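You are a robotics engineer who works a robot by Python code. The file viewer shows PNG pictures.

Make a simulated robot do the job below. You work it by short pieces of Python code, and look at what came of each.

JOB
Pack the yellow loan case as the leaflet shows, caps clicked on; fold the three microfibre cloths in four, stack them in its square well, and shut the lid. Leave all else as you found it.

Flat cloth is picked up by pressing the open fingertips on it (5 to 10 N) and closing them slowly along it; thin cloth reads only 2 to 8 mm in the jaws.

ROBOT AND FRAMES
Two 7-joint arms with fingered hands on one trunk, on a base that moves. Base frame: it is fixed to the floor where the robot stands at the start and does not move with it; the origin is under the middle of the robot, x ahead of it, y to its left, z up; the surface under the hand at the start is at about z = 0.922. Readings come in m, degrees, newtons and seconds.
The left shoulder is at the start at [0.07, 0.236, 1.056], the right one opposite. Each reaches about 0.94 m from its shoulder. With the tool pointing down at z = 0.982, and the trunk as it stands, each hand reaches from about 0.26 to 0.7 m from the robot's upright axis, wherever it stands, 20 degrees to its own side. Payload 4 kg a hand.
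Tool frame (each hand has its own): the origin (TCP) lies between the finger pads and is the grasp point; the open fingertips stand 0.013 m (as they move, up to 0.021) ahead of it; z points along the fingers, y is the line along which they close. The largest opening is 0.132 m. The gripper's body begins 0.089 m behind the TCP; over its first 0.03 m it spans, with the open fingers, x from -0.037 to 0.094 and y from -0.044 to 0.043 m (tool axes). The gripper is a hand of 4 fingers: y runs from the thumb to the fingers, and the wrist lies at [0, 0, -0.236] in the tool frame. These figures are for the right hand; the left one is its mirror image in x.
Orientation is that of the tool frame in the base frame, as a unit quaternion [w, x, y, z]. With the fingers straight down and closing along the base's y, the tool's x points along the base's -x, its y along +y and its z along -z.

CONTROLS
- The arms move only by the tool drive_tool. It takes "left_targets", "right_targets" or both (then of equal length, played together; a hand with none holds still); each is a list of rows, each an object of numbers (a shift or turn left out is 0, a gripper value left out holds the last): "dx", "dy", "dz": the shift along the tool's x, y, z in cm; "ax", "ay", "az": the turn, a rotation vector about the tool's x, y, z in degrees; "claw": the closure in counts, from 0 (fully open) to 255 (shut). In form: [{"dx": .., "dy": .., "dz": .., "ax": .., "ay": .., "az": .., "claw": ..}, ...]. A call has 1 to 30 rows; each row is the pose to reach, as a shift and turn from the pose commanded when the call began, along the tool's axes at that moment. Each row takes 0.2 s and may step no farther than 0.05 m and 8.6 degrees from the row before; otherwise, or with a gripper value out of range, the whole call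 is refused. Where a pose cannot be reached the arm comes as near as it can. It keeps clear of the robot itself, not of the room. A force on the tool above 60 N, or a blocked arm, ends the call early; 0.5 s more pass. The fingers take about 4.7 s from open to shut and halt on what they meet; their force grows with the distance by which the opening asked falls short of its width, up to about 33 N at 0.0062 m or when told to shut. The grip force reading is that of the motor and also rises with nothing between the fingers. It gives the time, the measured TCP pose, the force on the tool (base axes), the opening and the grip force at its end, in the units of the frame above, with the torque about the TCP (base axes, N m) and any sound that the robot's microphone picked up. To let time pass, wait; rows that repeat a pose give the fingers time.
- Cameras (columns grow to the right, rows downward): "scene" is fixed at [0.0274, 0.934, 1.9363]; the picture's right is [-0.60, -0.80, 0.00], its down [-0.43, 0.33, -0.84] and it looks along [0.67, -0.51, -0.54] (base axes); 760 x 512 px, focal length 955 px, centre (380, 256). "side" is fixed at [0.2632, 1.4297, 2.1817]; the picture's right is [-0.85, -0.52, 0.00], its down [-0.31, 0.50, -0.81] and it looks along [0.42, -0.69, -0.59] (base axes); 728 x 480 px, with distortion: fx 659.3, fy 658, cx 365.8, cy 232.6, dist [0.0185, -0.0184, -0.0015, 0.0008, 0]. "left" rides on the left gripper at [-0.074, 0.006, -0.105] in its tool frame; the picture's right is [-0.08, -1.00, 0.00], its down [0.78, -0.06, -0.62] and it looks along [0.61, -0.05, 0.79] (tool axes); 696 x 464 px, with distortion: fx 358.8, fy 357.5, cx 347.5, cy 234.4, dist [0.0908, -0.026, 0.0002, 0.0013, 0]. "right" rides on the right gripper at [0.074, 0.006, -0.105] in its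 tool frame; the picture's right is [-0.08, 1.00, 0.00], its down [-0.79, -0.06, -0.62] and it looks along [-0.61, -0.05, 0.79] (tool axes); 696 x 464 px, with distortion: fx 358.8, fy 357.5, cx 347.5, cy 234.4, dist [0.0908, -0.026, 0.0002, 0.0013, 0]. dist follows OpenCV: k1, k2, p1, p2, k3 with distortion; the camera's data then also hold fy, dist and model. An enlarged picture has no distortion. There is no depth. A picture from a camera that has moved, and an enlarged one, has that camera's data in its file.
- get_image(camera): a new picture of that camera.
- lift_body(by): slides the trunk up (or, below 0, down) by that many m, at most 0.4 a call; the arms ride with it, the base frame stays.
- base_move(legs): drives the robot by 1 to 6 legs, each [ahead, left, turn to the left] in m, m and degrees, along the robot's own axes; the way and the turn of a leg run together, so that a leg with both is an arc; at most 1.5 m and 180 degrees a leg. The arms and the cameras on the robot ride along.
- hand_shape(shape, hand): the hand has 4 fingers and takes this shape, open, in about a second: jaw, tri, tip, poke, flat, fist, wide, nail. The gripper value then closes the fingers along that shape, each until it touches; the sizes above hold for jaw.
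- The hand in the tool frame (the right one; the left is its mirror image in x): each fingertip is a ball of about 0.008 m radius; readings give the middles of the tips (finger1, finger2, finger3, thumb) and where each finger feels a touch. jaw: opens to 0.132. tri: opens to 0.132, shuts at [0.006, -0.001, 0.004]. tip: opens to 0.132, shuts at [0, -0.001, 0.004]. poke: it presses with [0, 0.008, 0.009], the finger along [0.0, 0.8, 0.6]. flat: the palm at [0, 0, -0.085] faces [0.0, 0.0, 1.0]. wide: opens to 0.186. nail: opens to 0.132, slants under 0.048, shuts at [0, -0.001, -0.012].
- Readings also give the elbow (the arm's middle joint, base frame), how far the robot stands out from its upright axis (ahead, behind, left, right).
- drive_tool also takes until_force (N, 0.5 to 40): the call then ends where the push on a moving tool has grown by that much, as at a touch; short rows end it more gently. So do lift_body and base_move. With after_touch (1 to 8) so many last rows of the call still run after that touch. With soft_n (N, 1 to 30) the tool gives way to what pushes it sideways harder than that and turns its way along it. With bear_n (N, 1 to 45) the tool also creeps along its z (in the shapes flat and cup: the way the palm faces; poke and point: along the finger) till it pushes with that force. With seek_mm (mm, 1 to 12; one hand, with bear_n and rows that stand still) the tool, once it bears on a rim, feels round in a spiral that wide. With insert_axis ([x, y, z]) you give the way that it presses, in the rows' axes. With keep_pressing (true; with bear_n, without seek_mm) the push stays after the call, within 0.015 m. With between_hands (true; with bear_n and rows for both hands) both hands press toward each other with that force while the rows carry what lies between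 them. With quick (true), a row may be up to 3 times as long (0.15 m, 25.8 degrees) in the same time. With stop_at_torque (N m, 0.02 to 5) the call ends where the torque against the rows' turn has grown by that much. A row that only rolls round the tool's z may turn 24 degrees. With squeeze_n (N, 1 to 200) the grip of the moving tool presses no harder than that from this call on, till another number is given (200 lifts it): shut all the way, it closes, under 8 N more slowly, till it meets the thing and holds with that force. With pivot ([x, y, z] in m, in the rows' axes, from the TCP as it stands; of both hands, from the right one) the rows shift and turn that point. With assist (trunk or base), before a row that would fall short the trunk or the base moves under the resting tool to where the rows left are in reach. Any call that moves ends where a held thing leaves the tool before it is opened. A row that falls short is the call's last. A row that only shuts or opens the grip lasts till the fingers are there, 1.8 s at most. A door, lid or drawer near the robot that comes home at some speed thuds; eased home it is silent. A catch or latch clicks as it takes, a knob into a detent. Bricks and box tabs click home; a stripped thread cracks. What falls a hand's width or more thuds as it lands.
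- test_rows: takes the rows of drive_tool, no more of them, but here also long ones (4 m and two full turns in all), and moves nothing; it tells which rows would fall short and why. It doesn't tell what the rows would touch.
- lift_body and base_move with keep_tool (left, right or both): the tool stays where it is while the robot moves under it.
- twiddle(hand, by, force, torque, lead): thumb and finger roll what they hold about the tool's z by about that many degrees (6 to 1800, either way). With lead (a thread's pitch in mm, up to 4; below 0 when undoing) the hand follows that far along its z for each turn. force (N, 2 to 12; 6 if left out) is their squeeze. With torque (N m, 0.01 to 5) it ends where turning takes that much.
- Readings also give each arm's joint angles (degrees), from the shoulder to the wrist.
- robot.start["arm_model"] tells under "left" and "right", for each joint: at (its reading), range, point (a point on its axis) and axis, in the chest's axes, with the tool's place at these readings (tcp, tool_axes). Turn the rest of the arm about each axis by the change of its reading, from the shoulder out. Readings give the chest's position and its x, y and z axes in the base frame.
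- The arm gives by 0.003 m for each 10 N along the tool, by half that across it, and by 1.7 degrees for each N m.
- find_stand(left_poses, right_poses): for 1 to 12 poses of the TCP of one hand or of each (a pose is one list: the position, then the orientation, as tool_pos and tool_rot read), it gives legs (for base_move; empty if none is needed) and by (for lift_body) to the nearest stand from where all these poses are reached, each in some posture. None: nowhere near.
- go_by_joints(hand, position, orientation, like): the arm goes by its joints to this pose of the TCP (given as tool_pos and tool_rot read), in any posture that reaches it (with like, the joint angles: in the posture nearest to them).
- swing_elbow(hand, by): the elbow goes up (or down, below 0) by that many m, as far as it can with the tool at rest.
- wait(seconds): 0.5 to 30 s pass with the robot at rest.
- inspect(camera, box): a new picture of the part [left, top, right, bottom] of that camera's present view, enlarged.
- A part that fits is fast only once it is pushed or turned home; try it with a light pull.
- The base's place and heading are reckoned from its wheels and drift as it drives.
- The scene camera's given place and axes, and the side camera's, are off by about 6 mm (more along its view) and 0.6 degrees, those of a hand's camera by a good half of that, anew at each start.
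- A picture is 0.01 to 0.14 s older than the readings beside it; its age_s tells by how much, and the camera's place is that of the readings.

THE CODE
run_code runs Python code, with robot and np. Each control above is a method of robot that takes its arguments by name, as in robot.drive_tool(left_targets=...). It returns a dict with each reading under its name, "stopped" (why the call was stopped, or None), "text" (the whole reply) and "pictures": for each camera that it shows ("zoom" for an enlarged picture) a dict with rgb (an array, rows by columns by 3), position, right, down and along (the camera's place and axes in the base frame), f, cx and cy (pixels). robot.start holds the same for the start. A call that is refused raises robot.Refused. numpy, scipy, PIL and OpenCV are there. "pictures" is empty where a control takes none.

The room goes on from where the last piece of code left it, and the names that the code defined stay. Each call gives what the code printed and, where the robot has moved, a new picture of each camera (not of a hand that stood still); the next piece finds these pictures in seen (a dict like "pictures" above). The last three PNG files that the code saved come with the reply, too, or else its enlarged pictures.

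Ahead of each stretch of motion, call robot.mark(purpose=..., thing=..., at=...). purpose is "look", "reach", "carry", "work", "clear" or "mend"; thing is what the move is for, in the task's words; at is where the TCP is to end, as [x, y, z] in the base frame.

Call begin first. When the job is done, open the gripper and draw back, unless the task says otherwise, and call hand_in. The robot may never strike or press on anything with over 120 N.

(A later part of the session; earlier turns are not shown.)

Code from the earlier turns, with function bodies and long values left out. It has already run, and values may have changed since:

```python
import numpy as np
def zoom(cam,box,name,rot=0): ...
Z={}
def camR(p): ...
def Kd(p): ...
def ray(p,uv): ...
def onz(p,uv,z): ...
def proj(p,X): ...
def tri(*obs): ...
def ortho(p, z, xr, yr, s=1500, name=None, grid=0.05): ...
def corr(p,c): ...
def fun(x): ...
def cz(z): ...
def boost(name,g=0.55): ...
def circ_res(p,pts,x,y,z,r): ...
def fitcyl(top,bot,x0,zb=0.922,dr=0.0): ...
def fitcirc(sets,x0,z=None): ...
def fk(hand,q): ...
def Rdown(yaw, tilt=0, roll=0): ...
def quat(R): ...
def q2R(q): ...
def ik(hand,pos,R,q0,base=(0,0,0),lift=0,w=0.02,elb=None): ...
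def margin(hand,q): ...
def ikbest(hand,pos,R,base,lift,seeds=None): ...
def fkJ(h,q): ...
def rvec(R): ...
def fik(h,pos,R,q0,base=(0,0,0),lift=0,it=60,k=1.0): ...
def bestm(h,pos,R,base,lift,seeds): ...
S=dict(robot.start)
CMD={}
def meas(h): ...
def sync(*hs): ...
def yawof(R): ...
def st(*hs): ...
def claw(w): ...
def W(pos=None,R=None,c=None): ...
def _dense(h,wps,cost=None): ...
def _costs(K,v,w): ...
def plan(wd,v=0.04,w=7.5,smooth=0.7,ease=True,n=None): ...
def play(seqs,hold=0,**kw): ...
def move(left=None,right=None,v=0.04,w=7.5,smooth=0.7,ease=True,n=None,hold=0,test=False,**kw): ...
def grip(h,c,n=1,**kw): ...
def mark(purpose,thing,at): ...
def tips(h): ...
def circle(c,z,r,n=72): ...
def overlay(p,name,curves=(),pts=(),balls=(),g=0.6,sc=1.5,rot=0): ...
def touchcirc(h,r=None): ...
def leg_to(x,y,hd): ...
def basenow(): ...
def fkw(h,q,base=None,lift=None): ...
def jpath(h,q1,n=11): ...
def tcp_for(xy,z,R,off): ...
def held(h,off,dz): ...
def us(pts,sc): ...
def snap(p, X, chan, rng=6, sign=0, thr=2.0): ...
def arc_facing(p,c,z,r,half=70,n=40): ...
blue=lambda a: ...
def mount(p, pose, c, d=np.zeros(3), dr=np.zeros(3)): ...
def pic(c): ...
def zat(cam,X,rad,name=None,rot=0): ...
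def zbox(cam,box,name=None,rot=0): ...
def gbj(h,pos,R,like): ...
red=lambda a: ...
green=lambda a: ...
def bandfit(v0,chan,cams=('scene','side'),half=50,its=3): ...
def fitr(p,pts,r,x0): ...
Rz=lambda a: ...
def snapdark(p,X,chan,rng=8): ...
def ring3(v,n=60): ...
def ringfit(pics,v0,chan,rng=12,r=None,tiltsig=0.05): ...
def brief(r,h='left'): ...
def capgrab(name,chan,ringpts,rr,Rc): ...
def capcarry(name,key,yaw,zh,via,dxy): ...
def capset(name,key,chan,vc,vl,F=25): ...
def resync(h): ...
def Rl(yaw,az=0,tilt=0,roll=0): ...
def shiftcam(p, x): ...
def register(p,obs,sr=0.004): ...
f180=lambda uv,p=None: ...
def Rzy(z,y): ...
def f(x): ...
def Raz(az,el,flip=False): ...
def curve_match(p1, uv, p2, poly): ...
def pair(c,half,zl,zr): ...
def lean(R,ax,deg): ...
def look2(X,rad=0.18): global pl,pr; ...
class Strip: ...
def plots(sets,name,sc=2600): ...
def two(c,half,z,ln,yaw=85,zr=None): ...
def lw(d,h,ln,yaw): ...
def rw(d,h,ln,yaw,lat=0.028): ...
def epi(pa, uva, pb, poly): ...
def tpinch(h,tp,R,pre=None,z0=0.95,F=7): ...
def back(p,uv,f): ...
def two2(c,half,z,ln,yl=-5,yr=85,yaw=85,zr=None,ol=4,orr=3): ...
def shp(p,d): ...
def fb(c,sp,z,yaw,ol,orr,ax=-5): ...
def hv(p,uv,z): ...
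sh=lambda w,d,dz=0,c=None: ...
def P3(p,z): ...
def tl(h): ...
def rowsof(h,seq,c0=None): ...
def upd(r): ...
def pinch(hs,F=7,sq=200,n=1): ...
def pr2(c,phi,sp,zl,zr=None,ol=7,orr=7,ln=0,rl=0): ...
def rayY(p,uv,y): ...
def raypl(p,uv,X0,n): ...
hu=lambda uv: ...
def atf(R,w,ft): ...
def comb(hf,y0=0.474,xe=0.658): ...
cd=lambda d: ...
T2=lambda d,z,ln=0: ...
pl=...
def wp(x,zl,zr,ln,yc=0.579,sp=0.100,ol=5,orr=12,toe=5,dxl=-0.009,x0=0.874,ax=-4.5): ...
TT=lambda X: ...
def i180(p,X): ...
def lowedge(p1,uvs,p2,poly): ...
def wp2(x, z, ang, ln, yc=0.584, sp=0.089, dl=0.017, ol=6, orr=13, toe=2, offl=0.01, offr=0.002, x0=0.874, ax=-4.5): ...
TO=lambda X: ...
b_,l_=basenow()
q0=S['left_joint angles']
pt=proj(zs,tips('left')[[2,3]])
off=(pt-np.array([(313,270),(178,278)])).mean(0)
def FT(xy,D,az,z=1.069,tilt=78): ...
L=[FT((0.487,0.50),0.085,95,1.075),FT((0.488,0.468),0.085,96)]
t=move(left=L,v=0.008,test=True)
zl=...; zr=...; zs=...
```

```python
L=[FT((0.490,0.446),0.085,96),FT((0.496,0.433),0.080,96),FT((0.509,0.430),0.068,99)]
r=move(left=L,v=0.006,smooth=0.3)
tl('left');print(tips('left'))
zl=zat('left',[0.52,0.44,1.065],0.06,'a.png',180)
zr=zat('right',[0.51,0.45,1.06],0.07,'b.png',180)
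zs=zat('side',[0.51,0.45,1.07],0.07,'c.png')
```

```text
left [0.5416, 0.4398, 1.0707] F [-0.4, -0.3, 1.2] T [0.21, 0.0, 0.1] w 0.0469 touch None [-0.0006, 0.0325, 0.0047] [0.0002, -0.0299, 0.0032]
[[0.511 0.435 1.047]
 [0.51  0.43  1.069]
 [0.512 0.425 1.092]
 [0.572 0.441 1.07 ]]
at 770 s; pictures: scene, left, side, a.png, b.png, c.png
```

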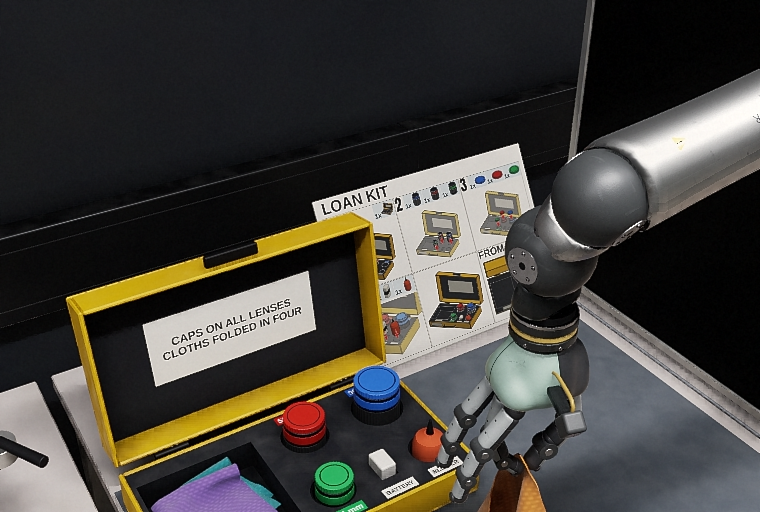

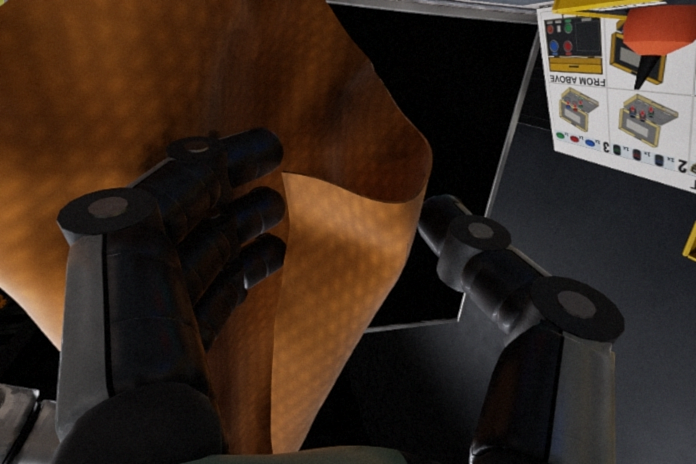

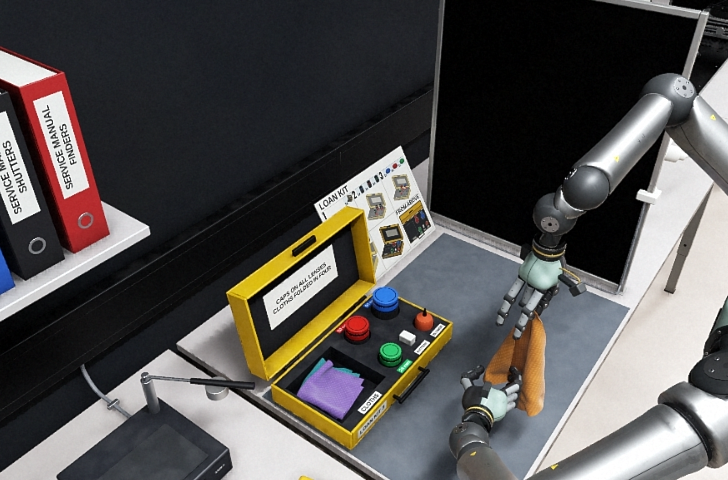

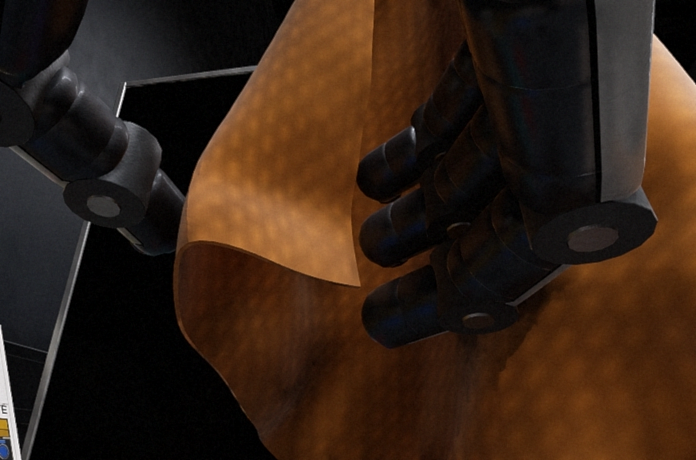

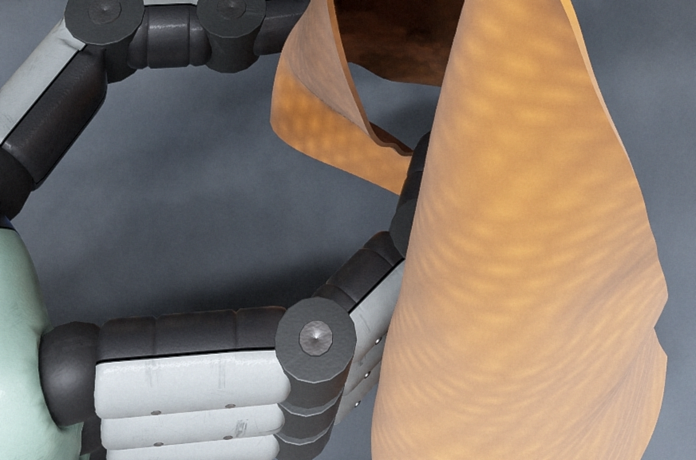

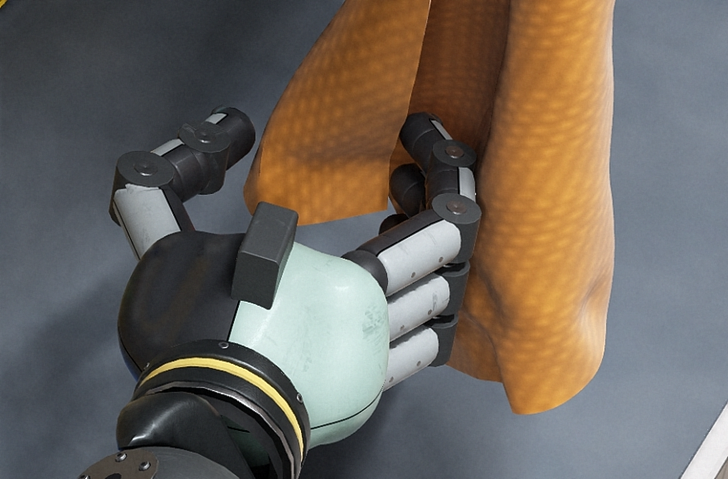

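```python
pt=proj(zs,tips('left')[[2,3]]);off=(pt-np.array([(419,130),(232,128)])).mean(0);print(off,pt)
print('B',tri((zl,f180((360,286))),(zs,tuple(np.array([388,210])+off))))
poly=np.array([(388,210),(389,160),(402,135),(412,95),(425,30)])+off
lowedge(zl,[f180(q) for q in [(355,250),(351,215),(357,178),(364,130),(371,60)]],zs,poly)
poly=np.array([(388,210),(340,220),(297,226),(260,222),(246,205)])+off
print('lower');lowedge(zl,[f180(q) for q in [(330,281),(290,266),(250,250),(210,241),(182,248)]],zs,poly)
print('tips in right',i180(zr,tips('left')))
for z in (1.07,1.09,1.11,1.15):print(z,[onz(zr,f180(q),z)[:2].round(3).tolist() for q in [(410,152),(385,143),(368,122),(350,70),(335,0)]])
print([onz(zr,f180(q),1.053)[:2].round(3).tolist() for q in [(400,195),(340,168),(285,143),(272,120)]], [onz(zr,f180(q),1.01)[:2].round(3).tolist() for q in [(355,65),(400,82),(440,85)]])
```

```text
[-21.054  26.312] [[392.254 152.871]
 [216.637 157.753]]
B (array([0.516, 0.432, 1.053]), array([0.002, 0.002]))
[340 209] [0.52  0.402 1.074] [0. 0.]
[344 244] [0.522 0.394 1.091] [0. 0.]
[338 281] [0.52  0.402 1.101] [0. 0.]
[331 329] [0.517 0.412 1.114] [0. 0.]
[324 399] [0.515 0.422 1.136] [0. 0.]
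lower
[365 178] [0.525 0.442 1.051] [0. 0.]
[405 193] [0.534 0.451 1.052] [0. 0.]
[445 209] [0.542 0.458 1.053] [0. 0.]
[485 218] [0.55  0.462 1.053] [0. 0.]
[513 211] [0.557 0.459 1.053] [0. 0.]
tips in right [[398. 219.]
 [409. 191.]
 [421. 148.]
 [288.  18.]]
1.07 [[0.519, 0.426], [0.525, 0.431], [0.532, 0.433], [0.549, 0.431], [0.571, 0.427]]
1.09 [[0.513, 0.428], [0.518, 0.433], [0.525, 0.435], [0.54, 0.433], [0.561, 0.429]]
1.11 [[0.506, 0.43], [0.511, 0.435], [0.518, 0.436], [0.532, 0.435], [0.551, 0.431]]
1.15 [[0.493, 0.435], [0.497, 0.438], [0.503, 0.44], [0.515, 0.439], [0.532, 0.435]]
[[0.515, 0.432], [0.53, 0.444], [0.544, 0.455], [0.552, 0.456]] [[0.575, 0.424], [0.562, 0.412], [0.555, 0.401]]
at 770 s; pictures: none, as the robot has not moved
```

```python
for z in (1.04,1.055):print(z,[onz(zr,f180(q),z)[:2].round(3).tolist() for q in [(665,297),(654,328),(667,358),(640,450)]])
q0=S['right_joint angles'];print(q0)
def RF(yaw,ln): return lean(Rl(yaw,80,3),np.array([0.087,0.996,0]),ln)
seed=np.array(q0,float);seed[6]=-150
for nm,pos,yaw,ln in [('hang',[0.49,0.42,1.28],140,0),('spread',[0.412,0.376,1.19],255,10),('comb1',[0.36,0.37,1.16],255,14),('comb2',[0.353,0.368,1.10],255,12),('comb3',[0.443,0.361,1.035],255,0),('comb4',[0.56,0.352,0.985],250,-12),('comb5',[0.649,0.345,0.962],245,-20),('fold',[0.52,0.353,0.976],255,-8),('end',[0.438,0.358,0.951],260,0)]:
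    m=bestm('right',pos,RF(yaw,ln),b_,l_,[seed]);print(nm,round(m[0],1),m[1].round())
```

```text
1.04 [[0.46, 0.376], [0.455, 0.383], [0.447, 0.384], [0.432, 0.402]]
1.055 [[0.458, 0.38], [0.453, 0.386], [0.446, 0.387], [0.431, 0.404]]
[125.5, 4.1, -106.0, 103.0, -68.6, 31.7, 116.6]
hang 24.1 [ 128.    5. -112.  103.  -60.   33.  -45.]
spread 17.1 [ 121.   11. -118.  117.  -52.   27. -155.]
comb1 20.4 [ 115.   13. -116.  123.  -53.   23. -152.]
comb2 19.5 [ 108.   11. -119.  123.  -53.   12. -153.]
comb3 11.5 [ 104.    6. -129.  111.  -48.    0. -160.]
comb4 7.0 [  99.    1. -136.   94.  -41.   -6. -165.]
comb5 4.7 [  93.   -2. -140.   77.  -36.   -7. -167.]
fold 5.3 [  99.    1. -138.   98.  -39.   -5. -167.]
end 4.3 [  96.    1. -138.  104.  -39.   -4. -168.]
at 770 s; pictures: none, as the robot has not moved
```

```python
mark('mend','second corner of the orange cloth',[0.52,0.53,1.085])
L=[FT((0.497,0.440),0.075,98),FT((0.489,0.475),0.080,96),FT((0.487,0.52),0.07,94,1.08),FT((0.50,0.56),0.05,92,1.09,74)]
r=move(left=L,v=0.016)
mark('reach','second corner of the orange cloth',[0.525,0.43,1.065])
Rr=[W([0.48,0.42,1.28],Rl(57,80,0)),W([0.48,0.42,1.28],Rl(137,80,0))]
L=[W(c=claw(0.02)),FT((0.503,0.54),0.037,92,1.085,74)]
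t=move(left=L,right=Rr,v=0.02,w=6.0,test=True)
if 'every row' in t['text']:
    r=move(left=L,right=Rr,v=0.02,w=6.0)
    upd(robot.wait(seconds=2.0))
    look2([0.50,0.46,1.10],0.14)
    tl('left');tl('right')
```

```text
29 rows: every row is in reach
left fingertips at the last pose, as now bent (base frame): [[0.498, 0.546, 1.063], [0.497, 0.54, 1.085], [0.498, 0.534, 1.108], [0.543, 0.544, 1.086]]
right fingertips at the last pose, as now bent (base frame): [[0.443, 0.348, 1.277], [0.47, 0.411, 1.274], [0.409, 0.379, 1.277], [0.482, 0.423, 1.279]]
left [0.5214, 0.5456, 1.0864] F [-0.2, 0.2, 1.1] T [0.18, -0.02, 0.05] w 0.0206 touch None [-0.0007, 0.0177, 0.005] [0.0008, -0.0193, 0.0031]
right [0.4795, 0.4213, 1.281] F [0.2, 0.5, -0.2] T [-0.08, 0.05, -0.01] w 0.0 touch None [-0.0005, 0.0133, 0.0071] [-0.0003, -0.0032, 0.0014]
at 781 s; pictures: scene, right, left, side, s2.png, l.png, r.png
```

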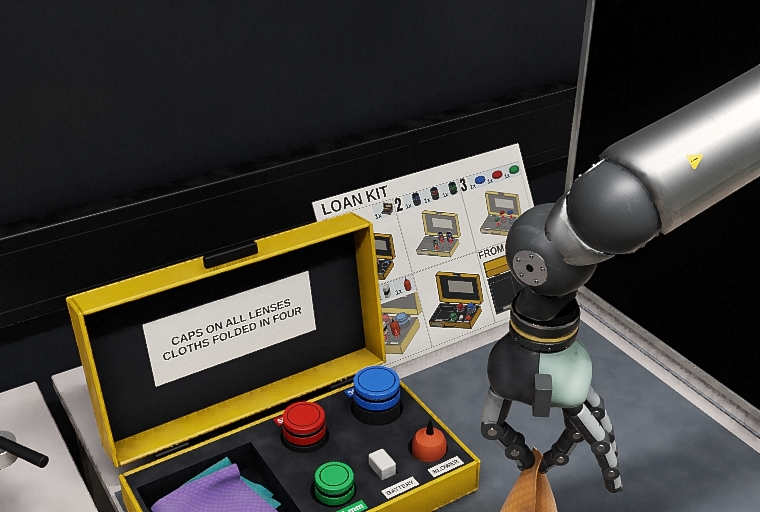

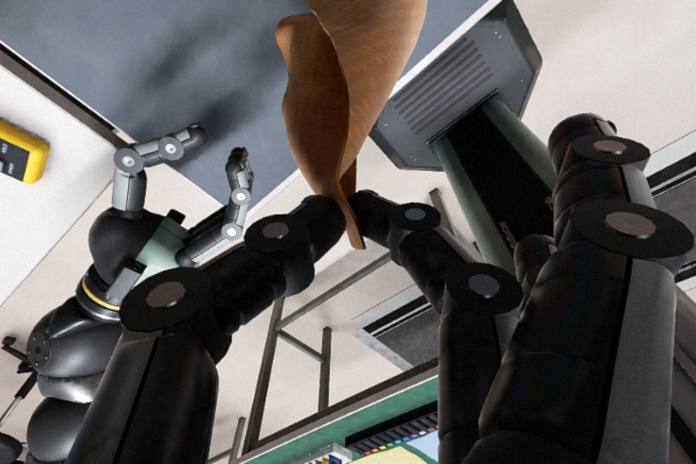

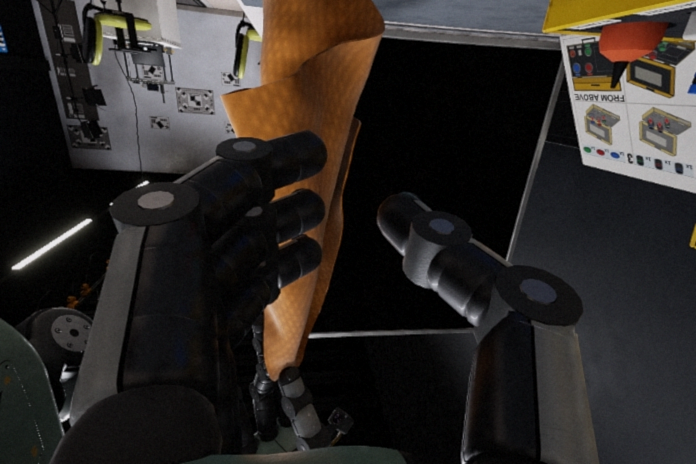

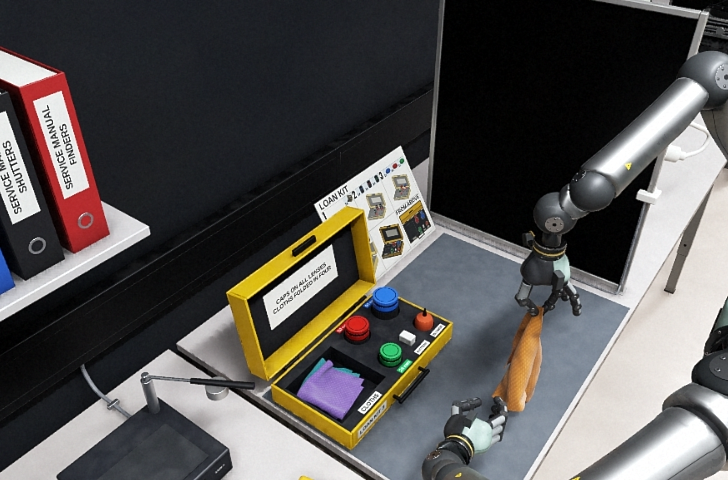

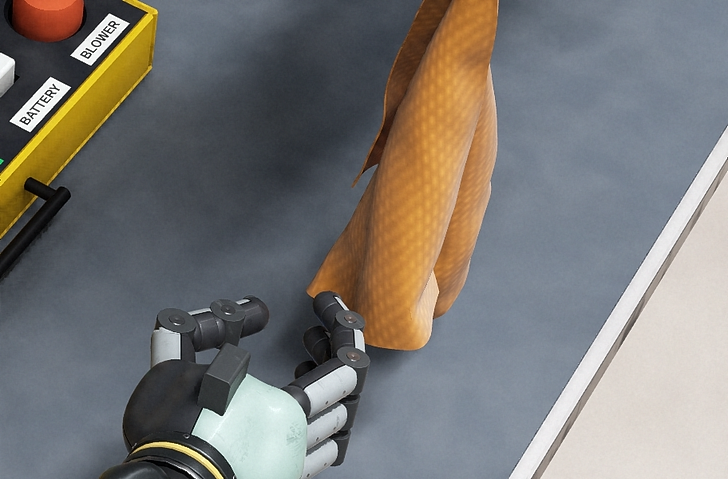

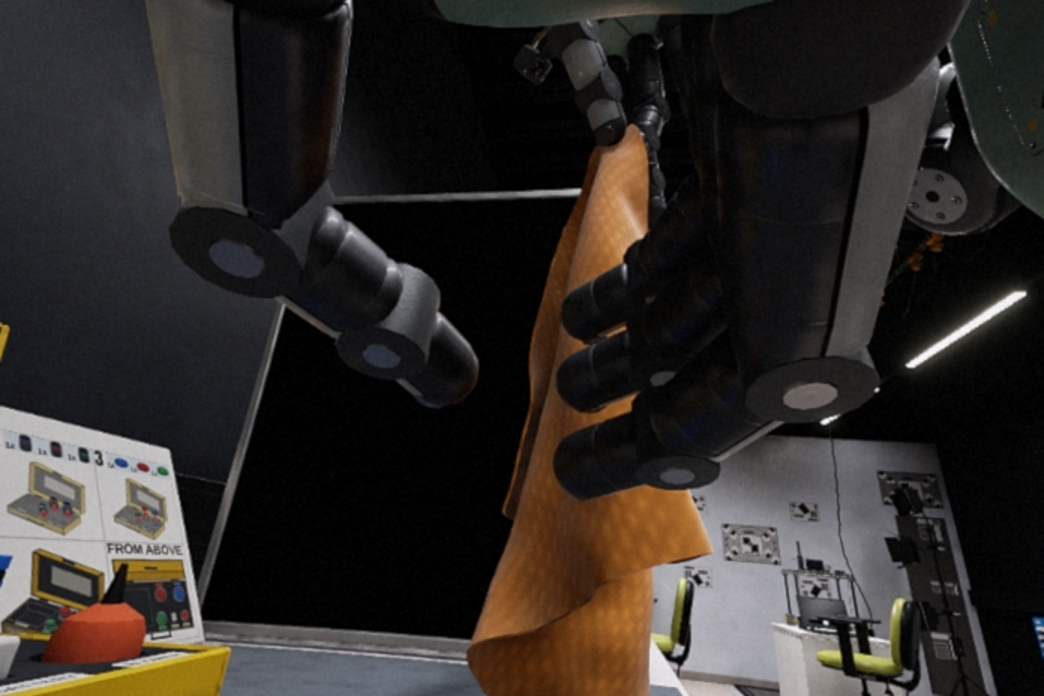

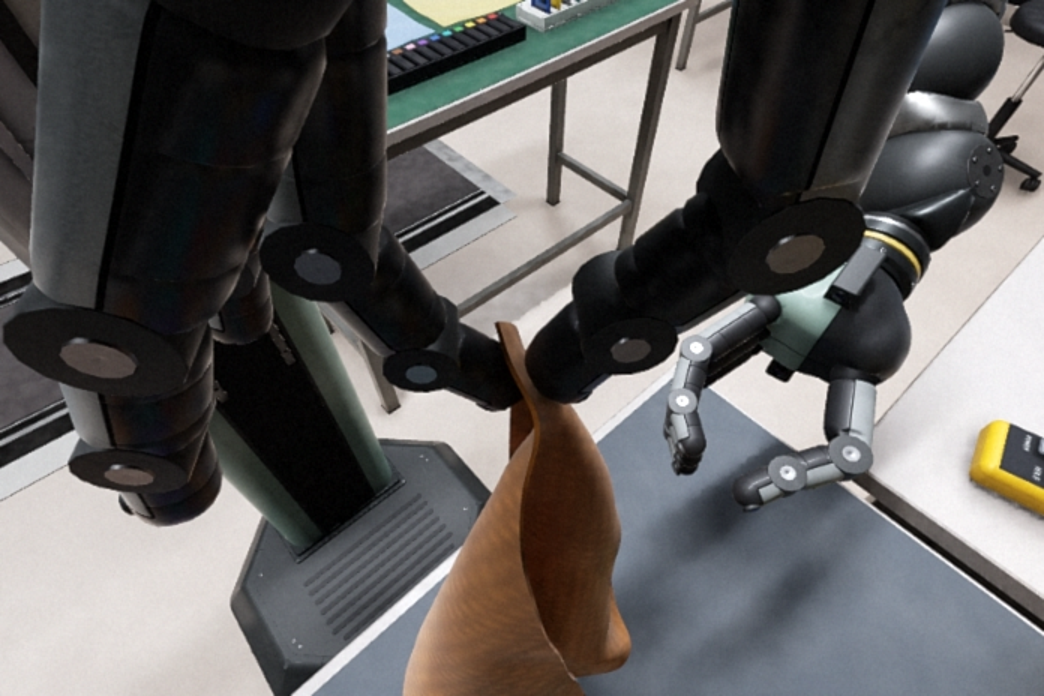

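```python
s2=Z['s2']
pt=proj(s2,tips('left')[[2,3]]);off=(pt-np.array([(327,306),(253,313)])).mean(0);print(off)
print('D',tri((pl,hu((503,511))),(s2,tuple(np.array([353,187])+off))))
print('B',tri((pl,hu((712,552))),(s2,tuple(np.array([439,290])+off))))
print('low tip',tri((pl,hu((468,657))),(s2,tuple(np.array([307,293])+off))))
zl=zat('left',[0.50,0.42,1.06],0.075,'a.png',180)
zr=zat('right',[0.50,0.41,1.07],0.08,'b.png',180)
zs=zat('side',[0.49,0.42,1.08],0.08,'c.png')
```

```text
[-16.605  14.723]
D (array([0.534, 0.406, 1.061]), array([0., 0.]))
B (array([0.459, 0.448, 1.051]), array([0.007, 0.007]))
low tip (array([0.539, 0.45 , 1.009]), array([0., 0.]))
at 781 s; pictures: a.png, b.png, c.png
```

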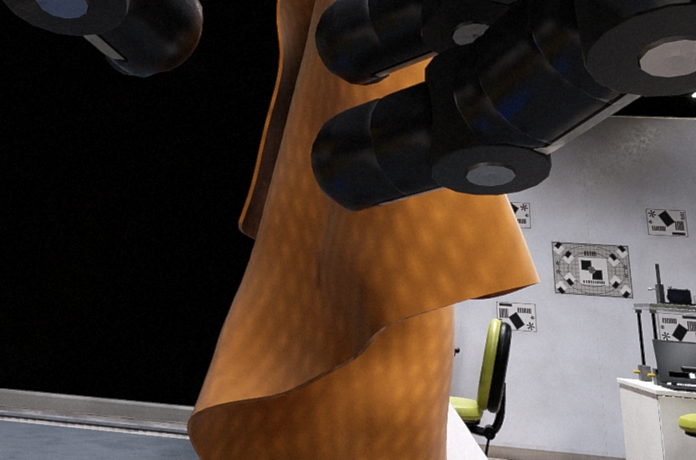

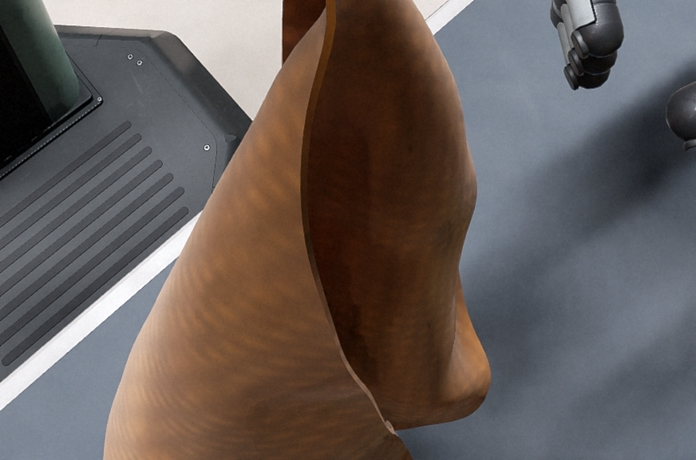

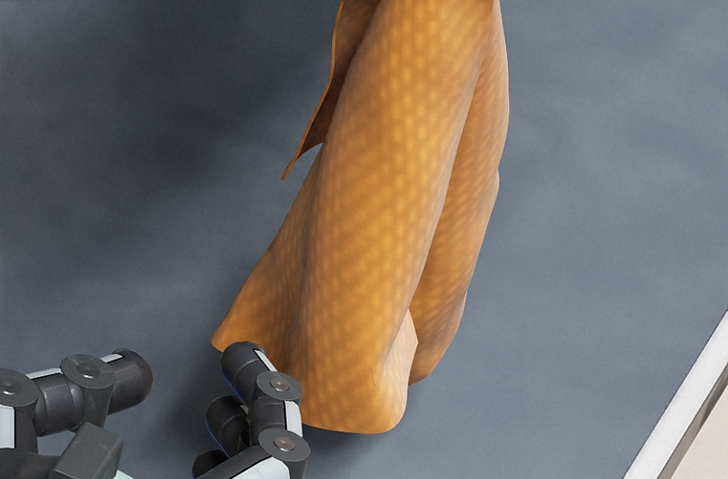

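```python
Rr=[W([0.475,0.42,1.28],Rl(179,80,0))]
L=[FT((0.518,0.515),0.040,84,1.082,76)]
t=move(left=L,right=Rr,v=0.02,w=4.5,test=True)
if 'every row' in t['text']:
    r=move(left=L,right=Rr,v=0.02,w=4.5)
    upd(robot.wait(seconds=1.5))
    zl=zat('left',[0.515,0.44,1.065],0.065,'a.png',180)
    zr=zat('right',[0.51,0.45,1.07],0.08,'b.png',180)
    zs=zat('side',[0.505,0.45,1.08],0.07,'c.png')
    tl('left');tl('right')
```

```text
11 rows: every row is in reach
left fingertips at the last pose, as now bent (base frame): [[0.52, 0.52, 1.06], [0.52, 0.514, 1.082], [0.518, 0.509, 1.105], [0.557, 0.512, 1.083]]
right fingertips at the last pose, as now bent (base frame): [[0.496, 0.342, 1.277], [0.474, 0.407, 1.274], [0.45, 0.343, 1.277], [0.474, 0.423, 1.279]]
left [0.5378, 0.518, 1.0839] F [0.3, 0.0, 0.7] T [0.12, -0.01, -0.03] w 0.0221 touch None [-0.0005, 0.0192, 0.0047] [0.0003, -0.0208, 0.0031]
right [0.4751, 0.4209, 1.2809] F [0.1, 0.5, -0.2] T [-0.08, 0.02, 0.0] w 0.0 touch None [-0.0005, 0.0133, 0.0071] [-0.0003, -0.0032, 0.0014]
at 786 s; pictures: scene, right, left, side, a.png, b.png, c.png
```

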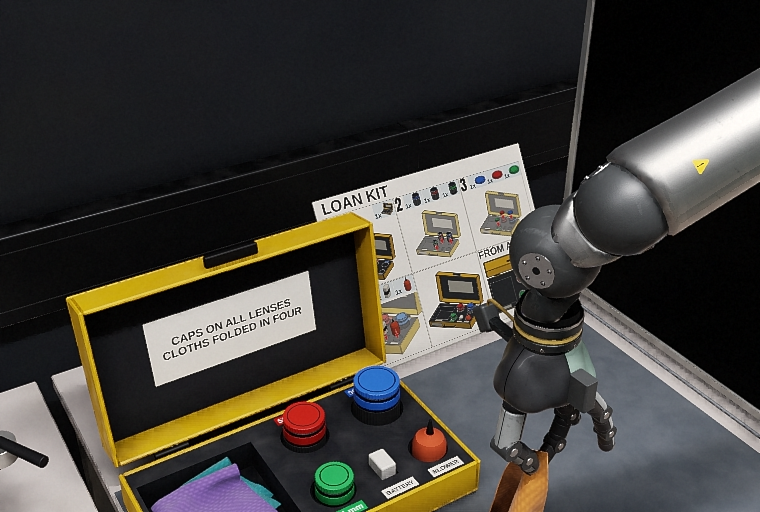

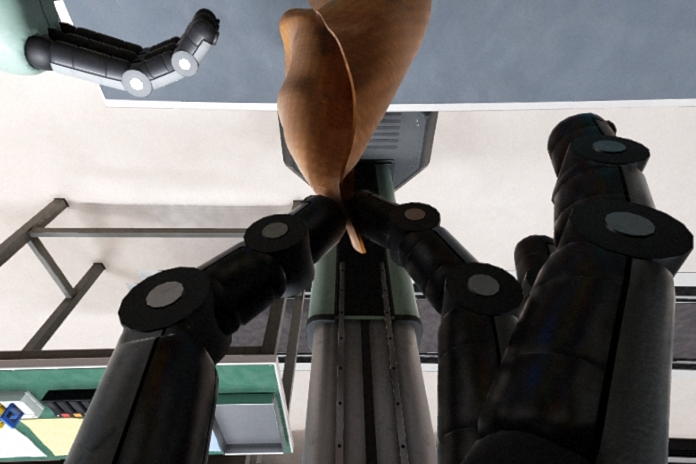

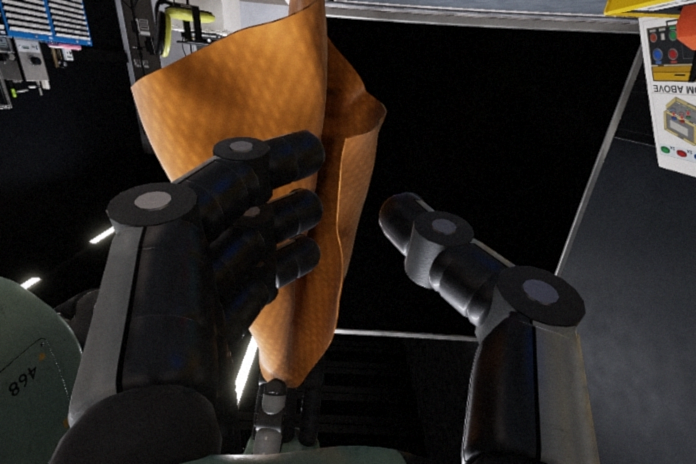

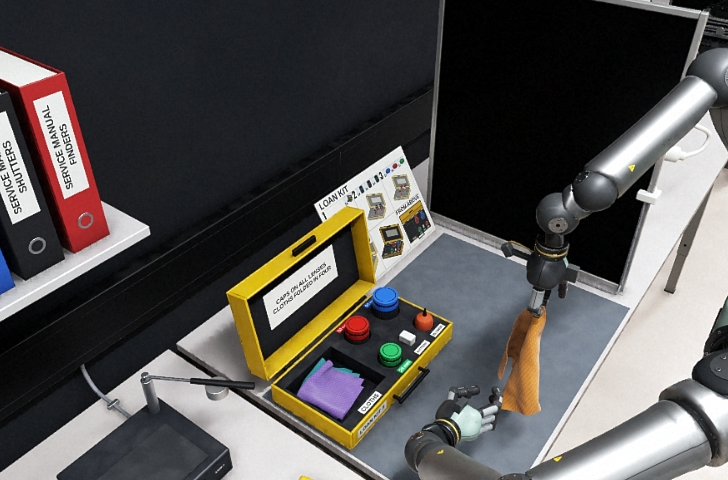

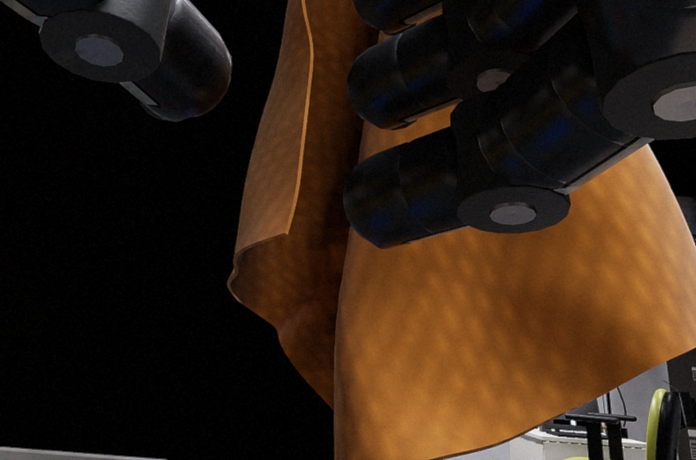

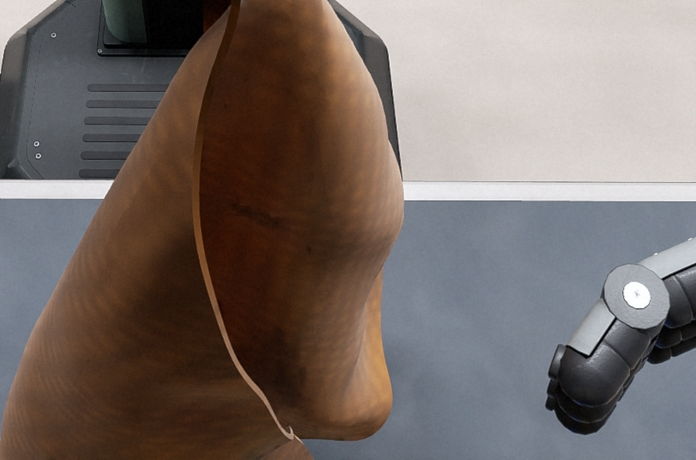

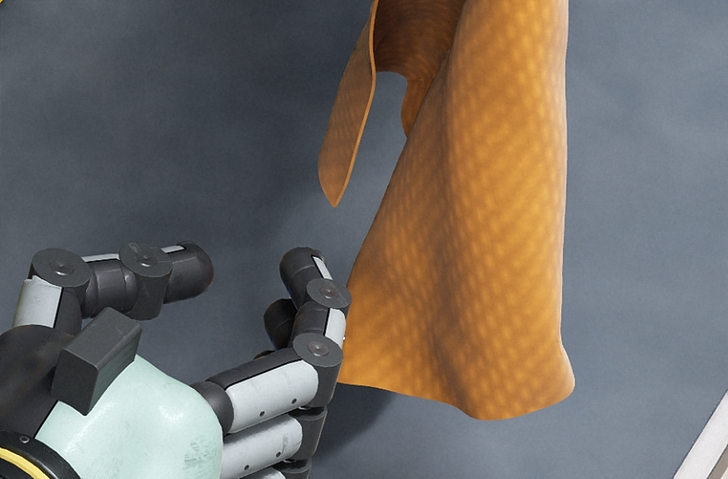

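```python
pt=proj(zs,tips('left')[[2,3]]);off=(pt-np.array([(302,269),(190,270)])).mean(0);print(off)
Dc,res=tri((zl,f180((288,233))),(zs,tuple(np.array([334,207])+off)));print('D',Dc,res,'l+r',tri((zl,f180((288,233))),(zr,f180((292,436)))))
poly=np.array([(334,207),(346,182),(360,140),(375,80),(371,40),(375,0)])+off
print('edge');lowedge(zl,[f180(q) for q in [(296,200),(303,150),(310,80),(310,35)]],zs,poly)
poly=np.array([(334,207),(324,192),(318,168)])+off
print('lower');lowedge(zl,[f180(q) for q in [(270,238),(250,246),(236,254)]],zs,poly)
print('flute side',[rayY(zs,tuple(np.array(q)+off),y).round(3).tolist() for q in [(380,205),(405,140),(350,280)] for y in (0.44,0.46)])
print([onz(zr,f180(q),z).round(3).tolist() for q in [(385,425),(383,330),(385,265)] for z in (1.01,1.05,1.09)])
```

```text
[-27.619  20.629]
D [0.53  0.441 1.063] [0.001 0.001] l+r (array([0.523, 0.432, 1.066]), array([0.008, 0.008]))
edge
[399 259] [0.529 0.429 1.075] [0. 0.]
[392 309] [0.528 0.428 1.09 ] [0. 0.]
[385 379] [0.527 0.426 1.113] [0. 0.]
[385 424] [0.528 0.427 1.127] [0. 0.]
lower
[425 221] [0.536 0.435 1.063] [0. 0.]
[445 213] [0.541 0.427 1.061] [0. 0.]
[459 205] [0.543 0.423 1.059] [0.001 0.001]
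flute side [[0.513, 0.44, 1.073], [0.508, 0.46, 1.096], [0.508, 0.44, 1.11], [0.503, 0.46, 1.132], [0.519, 0.44, 1.028], [0.514, 0.46, 1.052]]
[[0.508, 0.47, 1.01], [0.512, 0.463, 1.05], [0.517, 0.456, 1.09], [0.478, 0.475, 1.01], [0.486, 0.467, 1.05], [0.494, 0.46, 1.09], [0.456, 0.48, 1.01], [0.467, 0.472, 1.05], [0.477, 0.464, 1.09]]
at 786 s; pictures: none, as the robot has not moved
```

```python
def PT(P,az,w,back=0,tilt=78):
    R=Rl(az,az-180,tilt); return W(np.array(P)-R[:,2]*(0.005+back),R,claw(w))
Pq=np.array([0.5385,0.412,1.0765])
L=[PT(Pq+[-0.014,0,-0.004],70,0.024,0.042)]
t=move(left=L+[PT(Pq,68,0.024)],v=0.01,test=True)
if 'every row' in t['text']:
    r=move(left=L,v=0.012)
    zl_o=zl
    zl=zat('left',[0.53,0.43,1.07],0.05,'a.png',180)
    zr=zat('right',[0.52,0.44,1.07],0.07,'b.png',180)
    zs=zat('side',[0.52,0.44,1.08],0.06,'c.png')
    tl('left');print(tips('left'),i180(zl,Dc),i180(zl,Pq))
```

```text
12 rows: every row is in reach
left fingertips at the last pose, as now bent (base frame): [[0.523, 0.423, 1.054], [0.521, 0.419, 1.077], [0.519, 0.414, 1.099], [0.558, 0.406, 1.078]]
left [0.5402, 0.4552, 1.0828] F [0.0, 0.1, 1.0] T [0.16, -0.07, 0.02] w 0.0233 touch None [-0.0001, 0.0194, 0.005] [0.0, -0.0213, 0.0042]
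[[0.521 0.462 1.059]
 [0.52  0.457 1.082]
 [0.519 0.453 1.105]
 [0.559 0.444 1.082]] [361. 251.] [289. 218.]
at 788 s; pictures: scene, left, side, a.png, b.png, c.png
```

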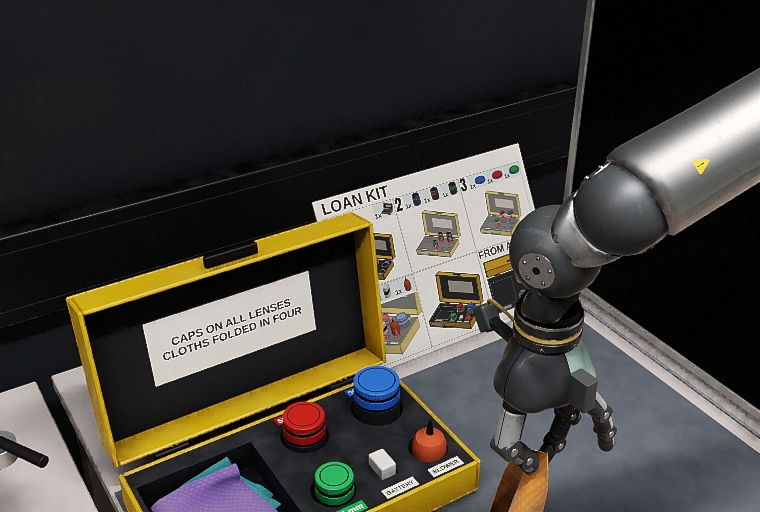

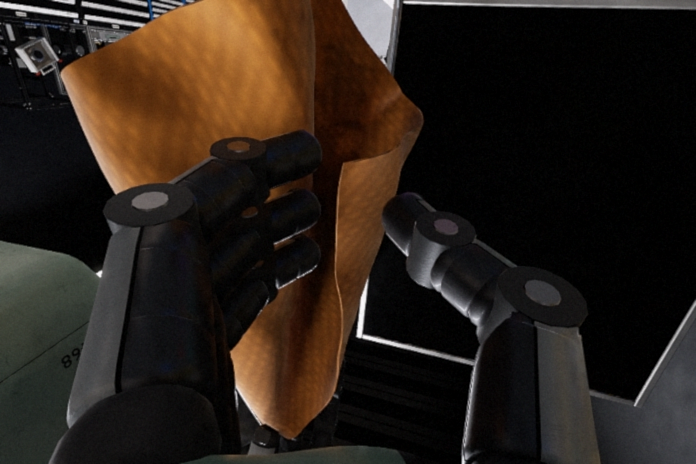

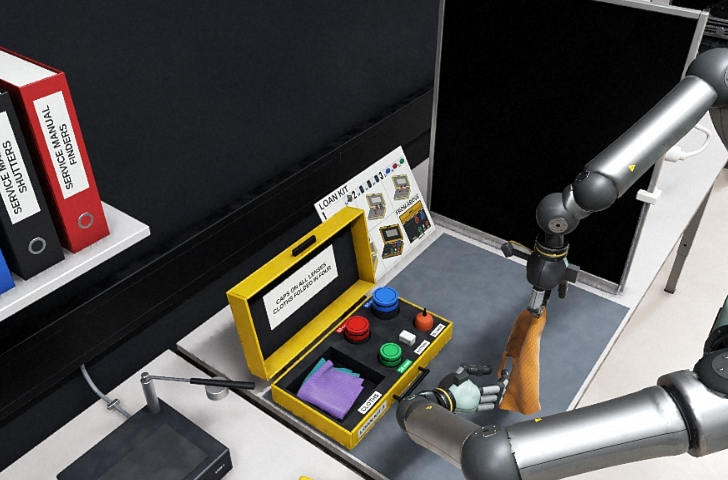

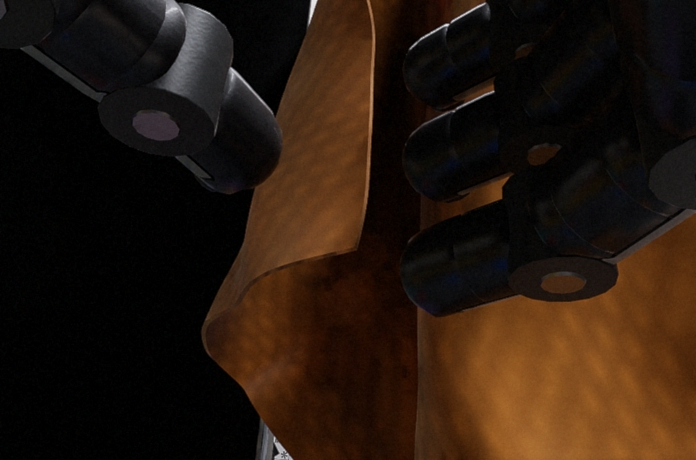

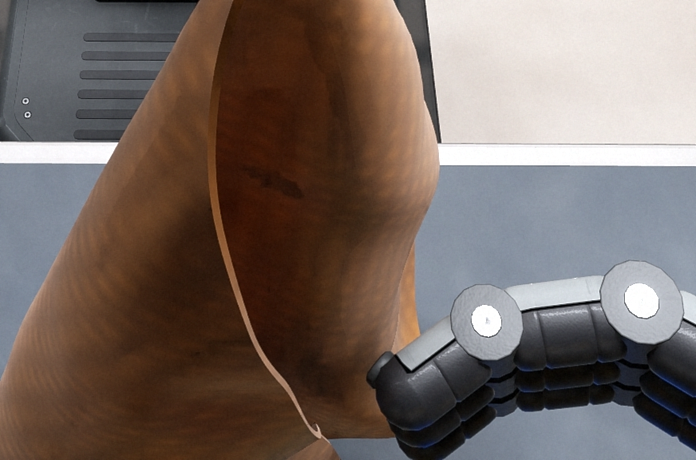

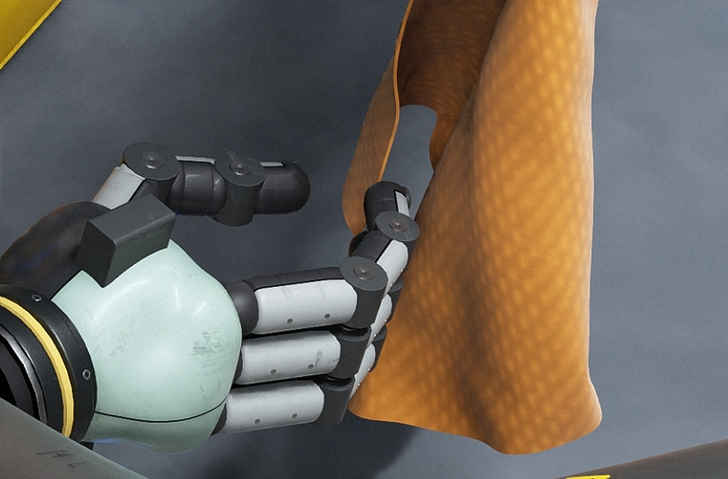

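```python
print(tri((zl,f180((358,249))),(zl_o,f180((288,233)))))
L=[FT((0.5165,0.437),0.041,70,1.078),FT((0.517,0.424),0.041,70,1.077),FT((0.5225,0.4145),0.038,71,1.0765)]
r=move(left=L,v=0.006,smooth=0.3)
zl_o=zl
zl=zat('left',[0.535,0.42,1.07],0.045,'a.png',180)
zr=zat('right',[0.525,0.425,1.07],0.07,'b.png',180)
zs=zat('side',[0.525,0.43,1.08],0.06,'c.png')
tl('left');print(tips('left'),i180(zl,Dc),i180(zl,Pq))
```

```text
(array([0.531, 0.442, 1.064]), array([0., 0.]))
left [0.5422, 0.4126, 1.0781] F [-0.1, -0.1, 1.2] T [0.19, -0.08, 0.02] w 0.0216 touch None [0.0006, 0.0178, 0.0053] [0.0002, -0.0199, 0.003]
[[0.525 0.419 1.055]
 [0.524 0.413 1.077]
 [0.52  0.41  1.1  ]
 [0.56  0.403 1.078]] [422. 230.] [320. 211.]
at 791 s; pictures: scene, left, side, a.png, b.png, c.png
```

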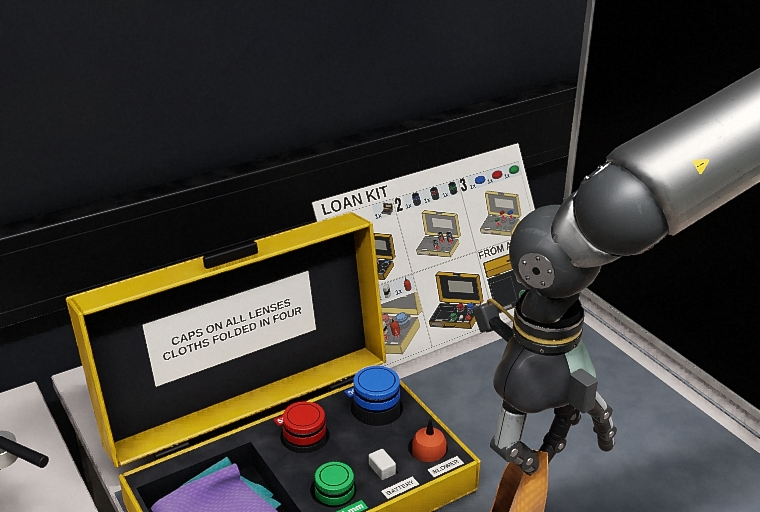

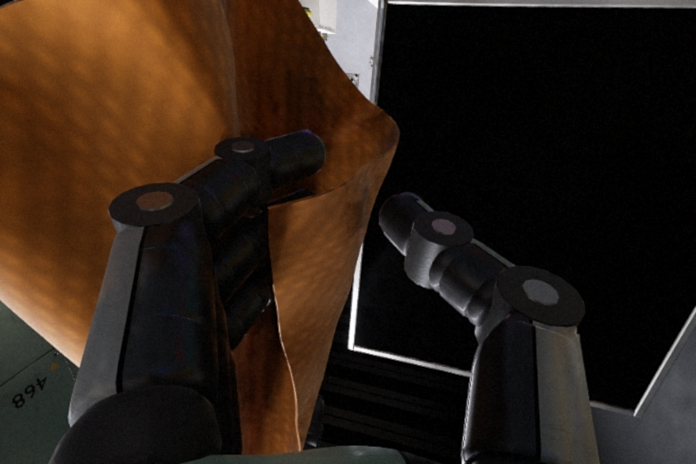

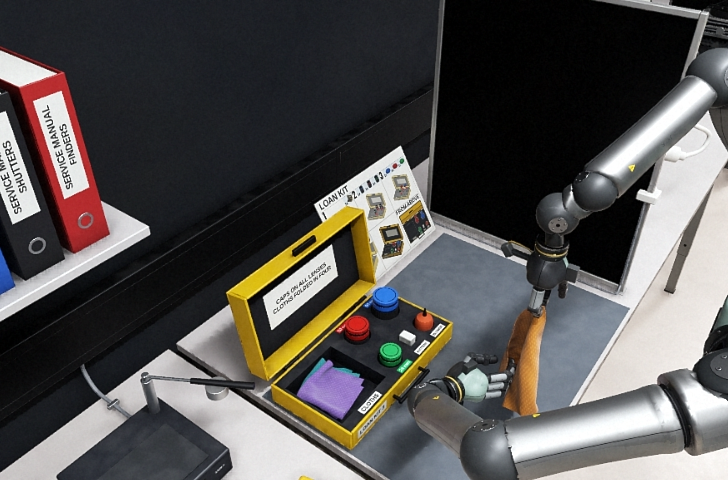

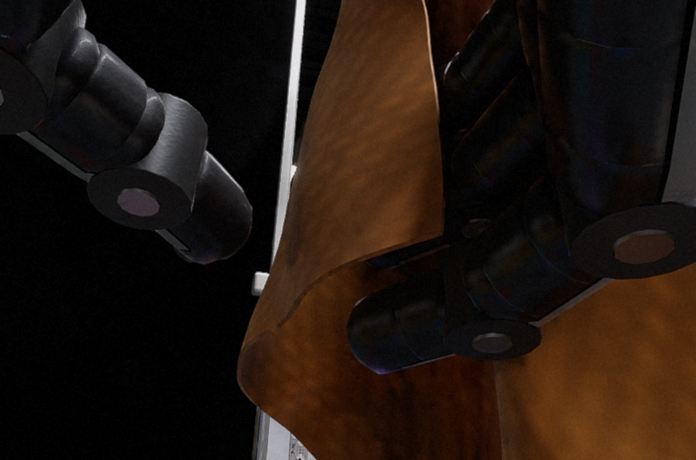

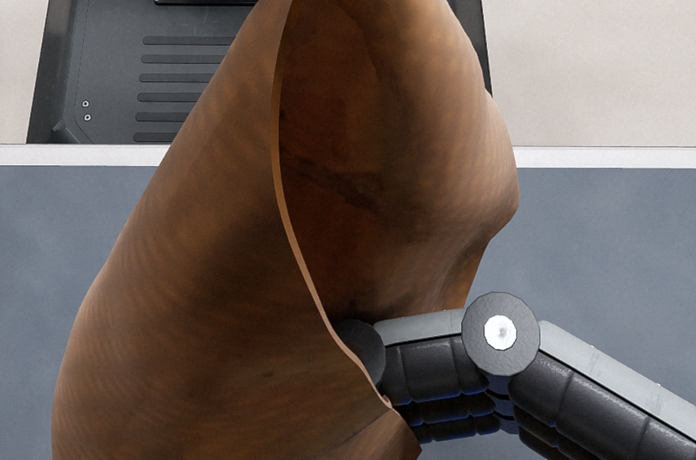

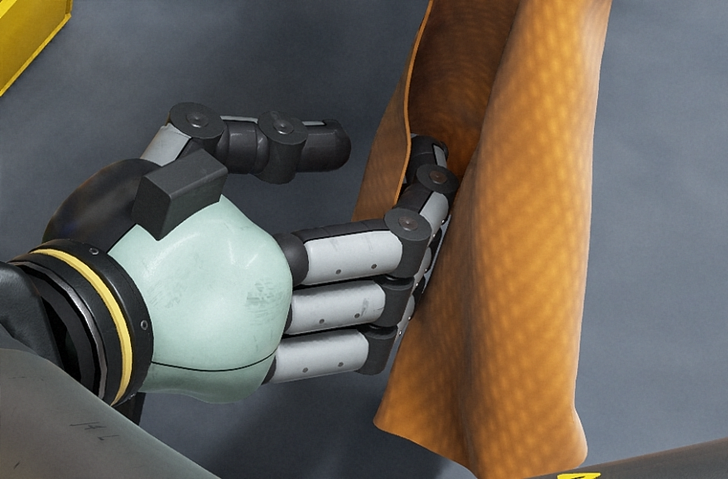

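```python
p,R=CMD['left']
r=move(left=[W(p+np.array([-0.001,0.008,-0.001]),R,claw(0.016))],v=0.005,n=2)
r=grip('left',255,n=2)
zl=zat('left',[0.535,0.42,1.07],0.045,'a.png',180)
zr=zat('right',[0.525,0.425,1.07],0.07,'b.png',180)
zs=zat('side',[0.525,0.43,1.08],0.06,'c.png')
tl('left');print(tips('left'),S['left_fingertips'],S['left_gripper_force'])
```

```text
left [0.5413, 0.4206, 1.0773] F [-0.7, 0.2, 3.2] T [0.16, -0.12, 0.02] w 0.0 touch None [0.0003, 0.0128, 0.0079] [0.0003, 0.0014, 0.0003]
[[0.557 0.423 1.056]
 [0.527 0.417 1.076]
 [0.547 0.413 1.1  ]
 [0.54  0.421 1.078]] [[-0.0227, -0.0135, -0.0029], [0.0003, 0.0128, 0.0079], [0.0234, -0.0081, -0.0001], [0.0003, 0.0014, 0.0003]] 33.8
at 795 s; pictures: scene, left, side, a.png, b.png, c.png
```

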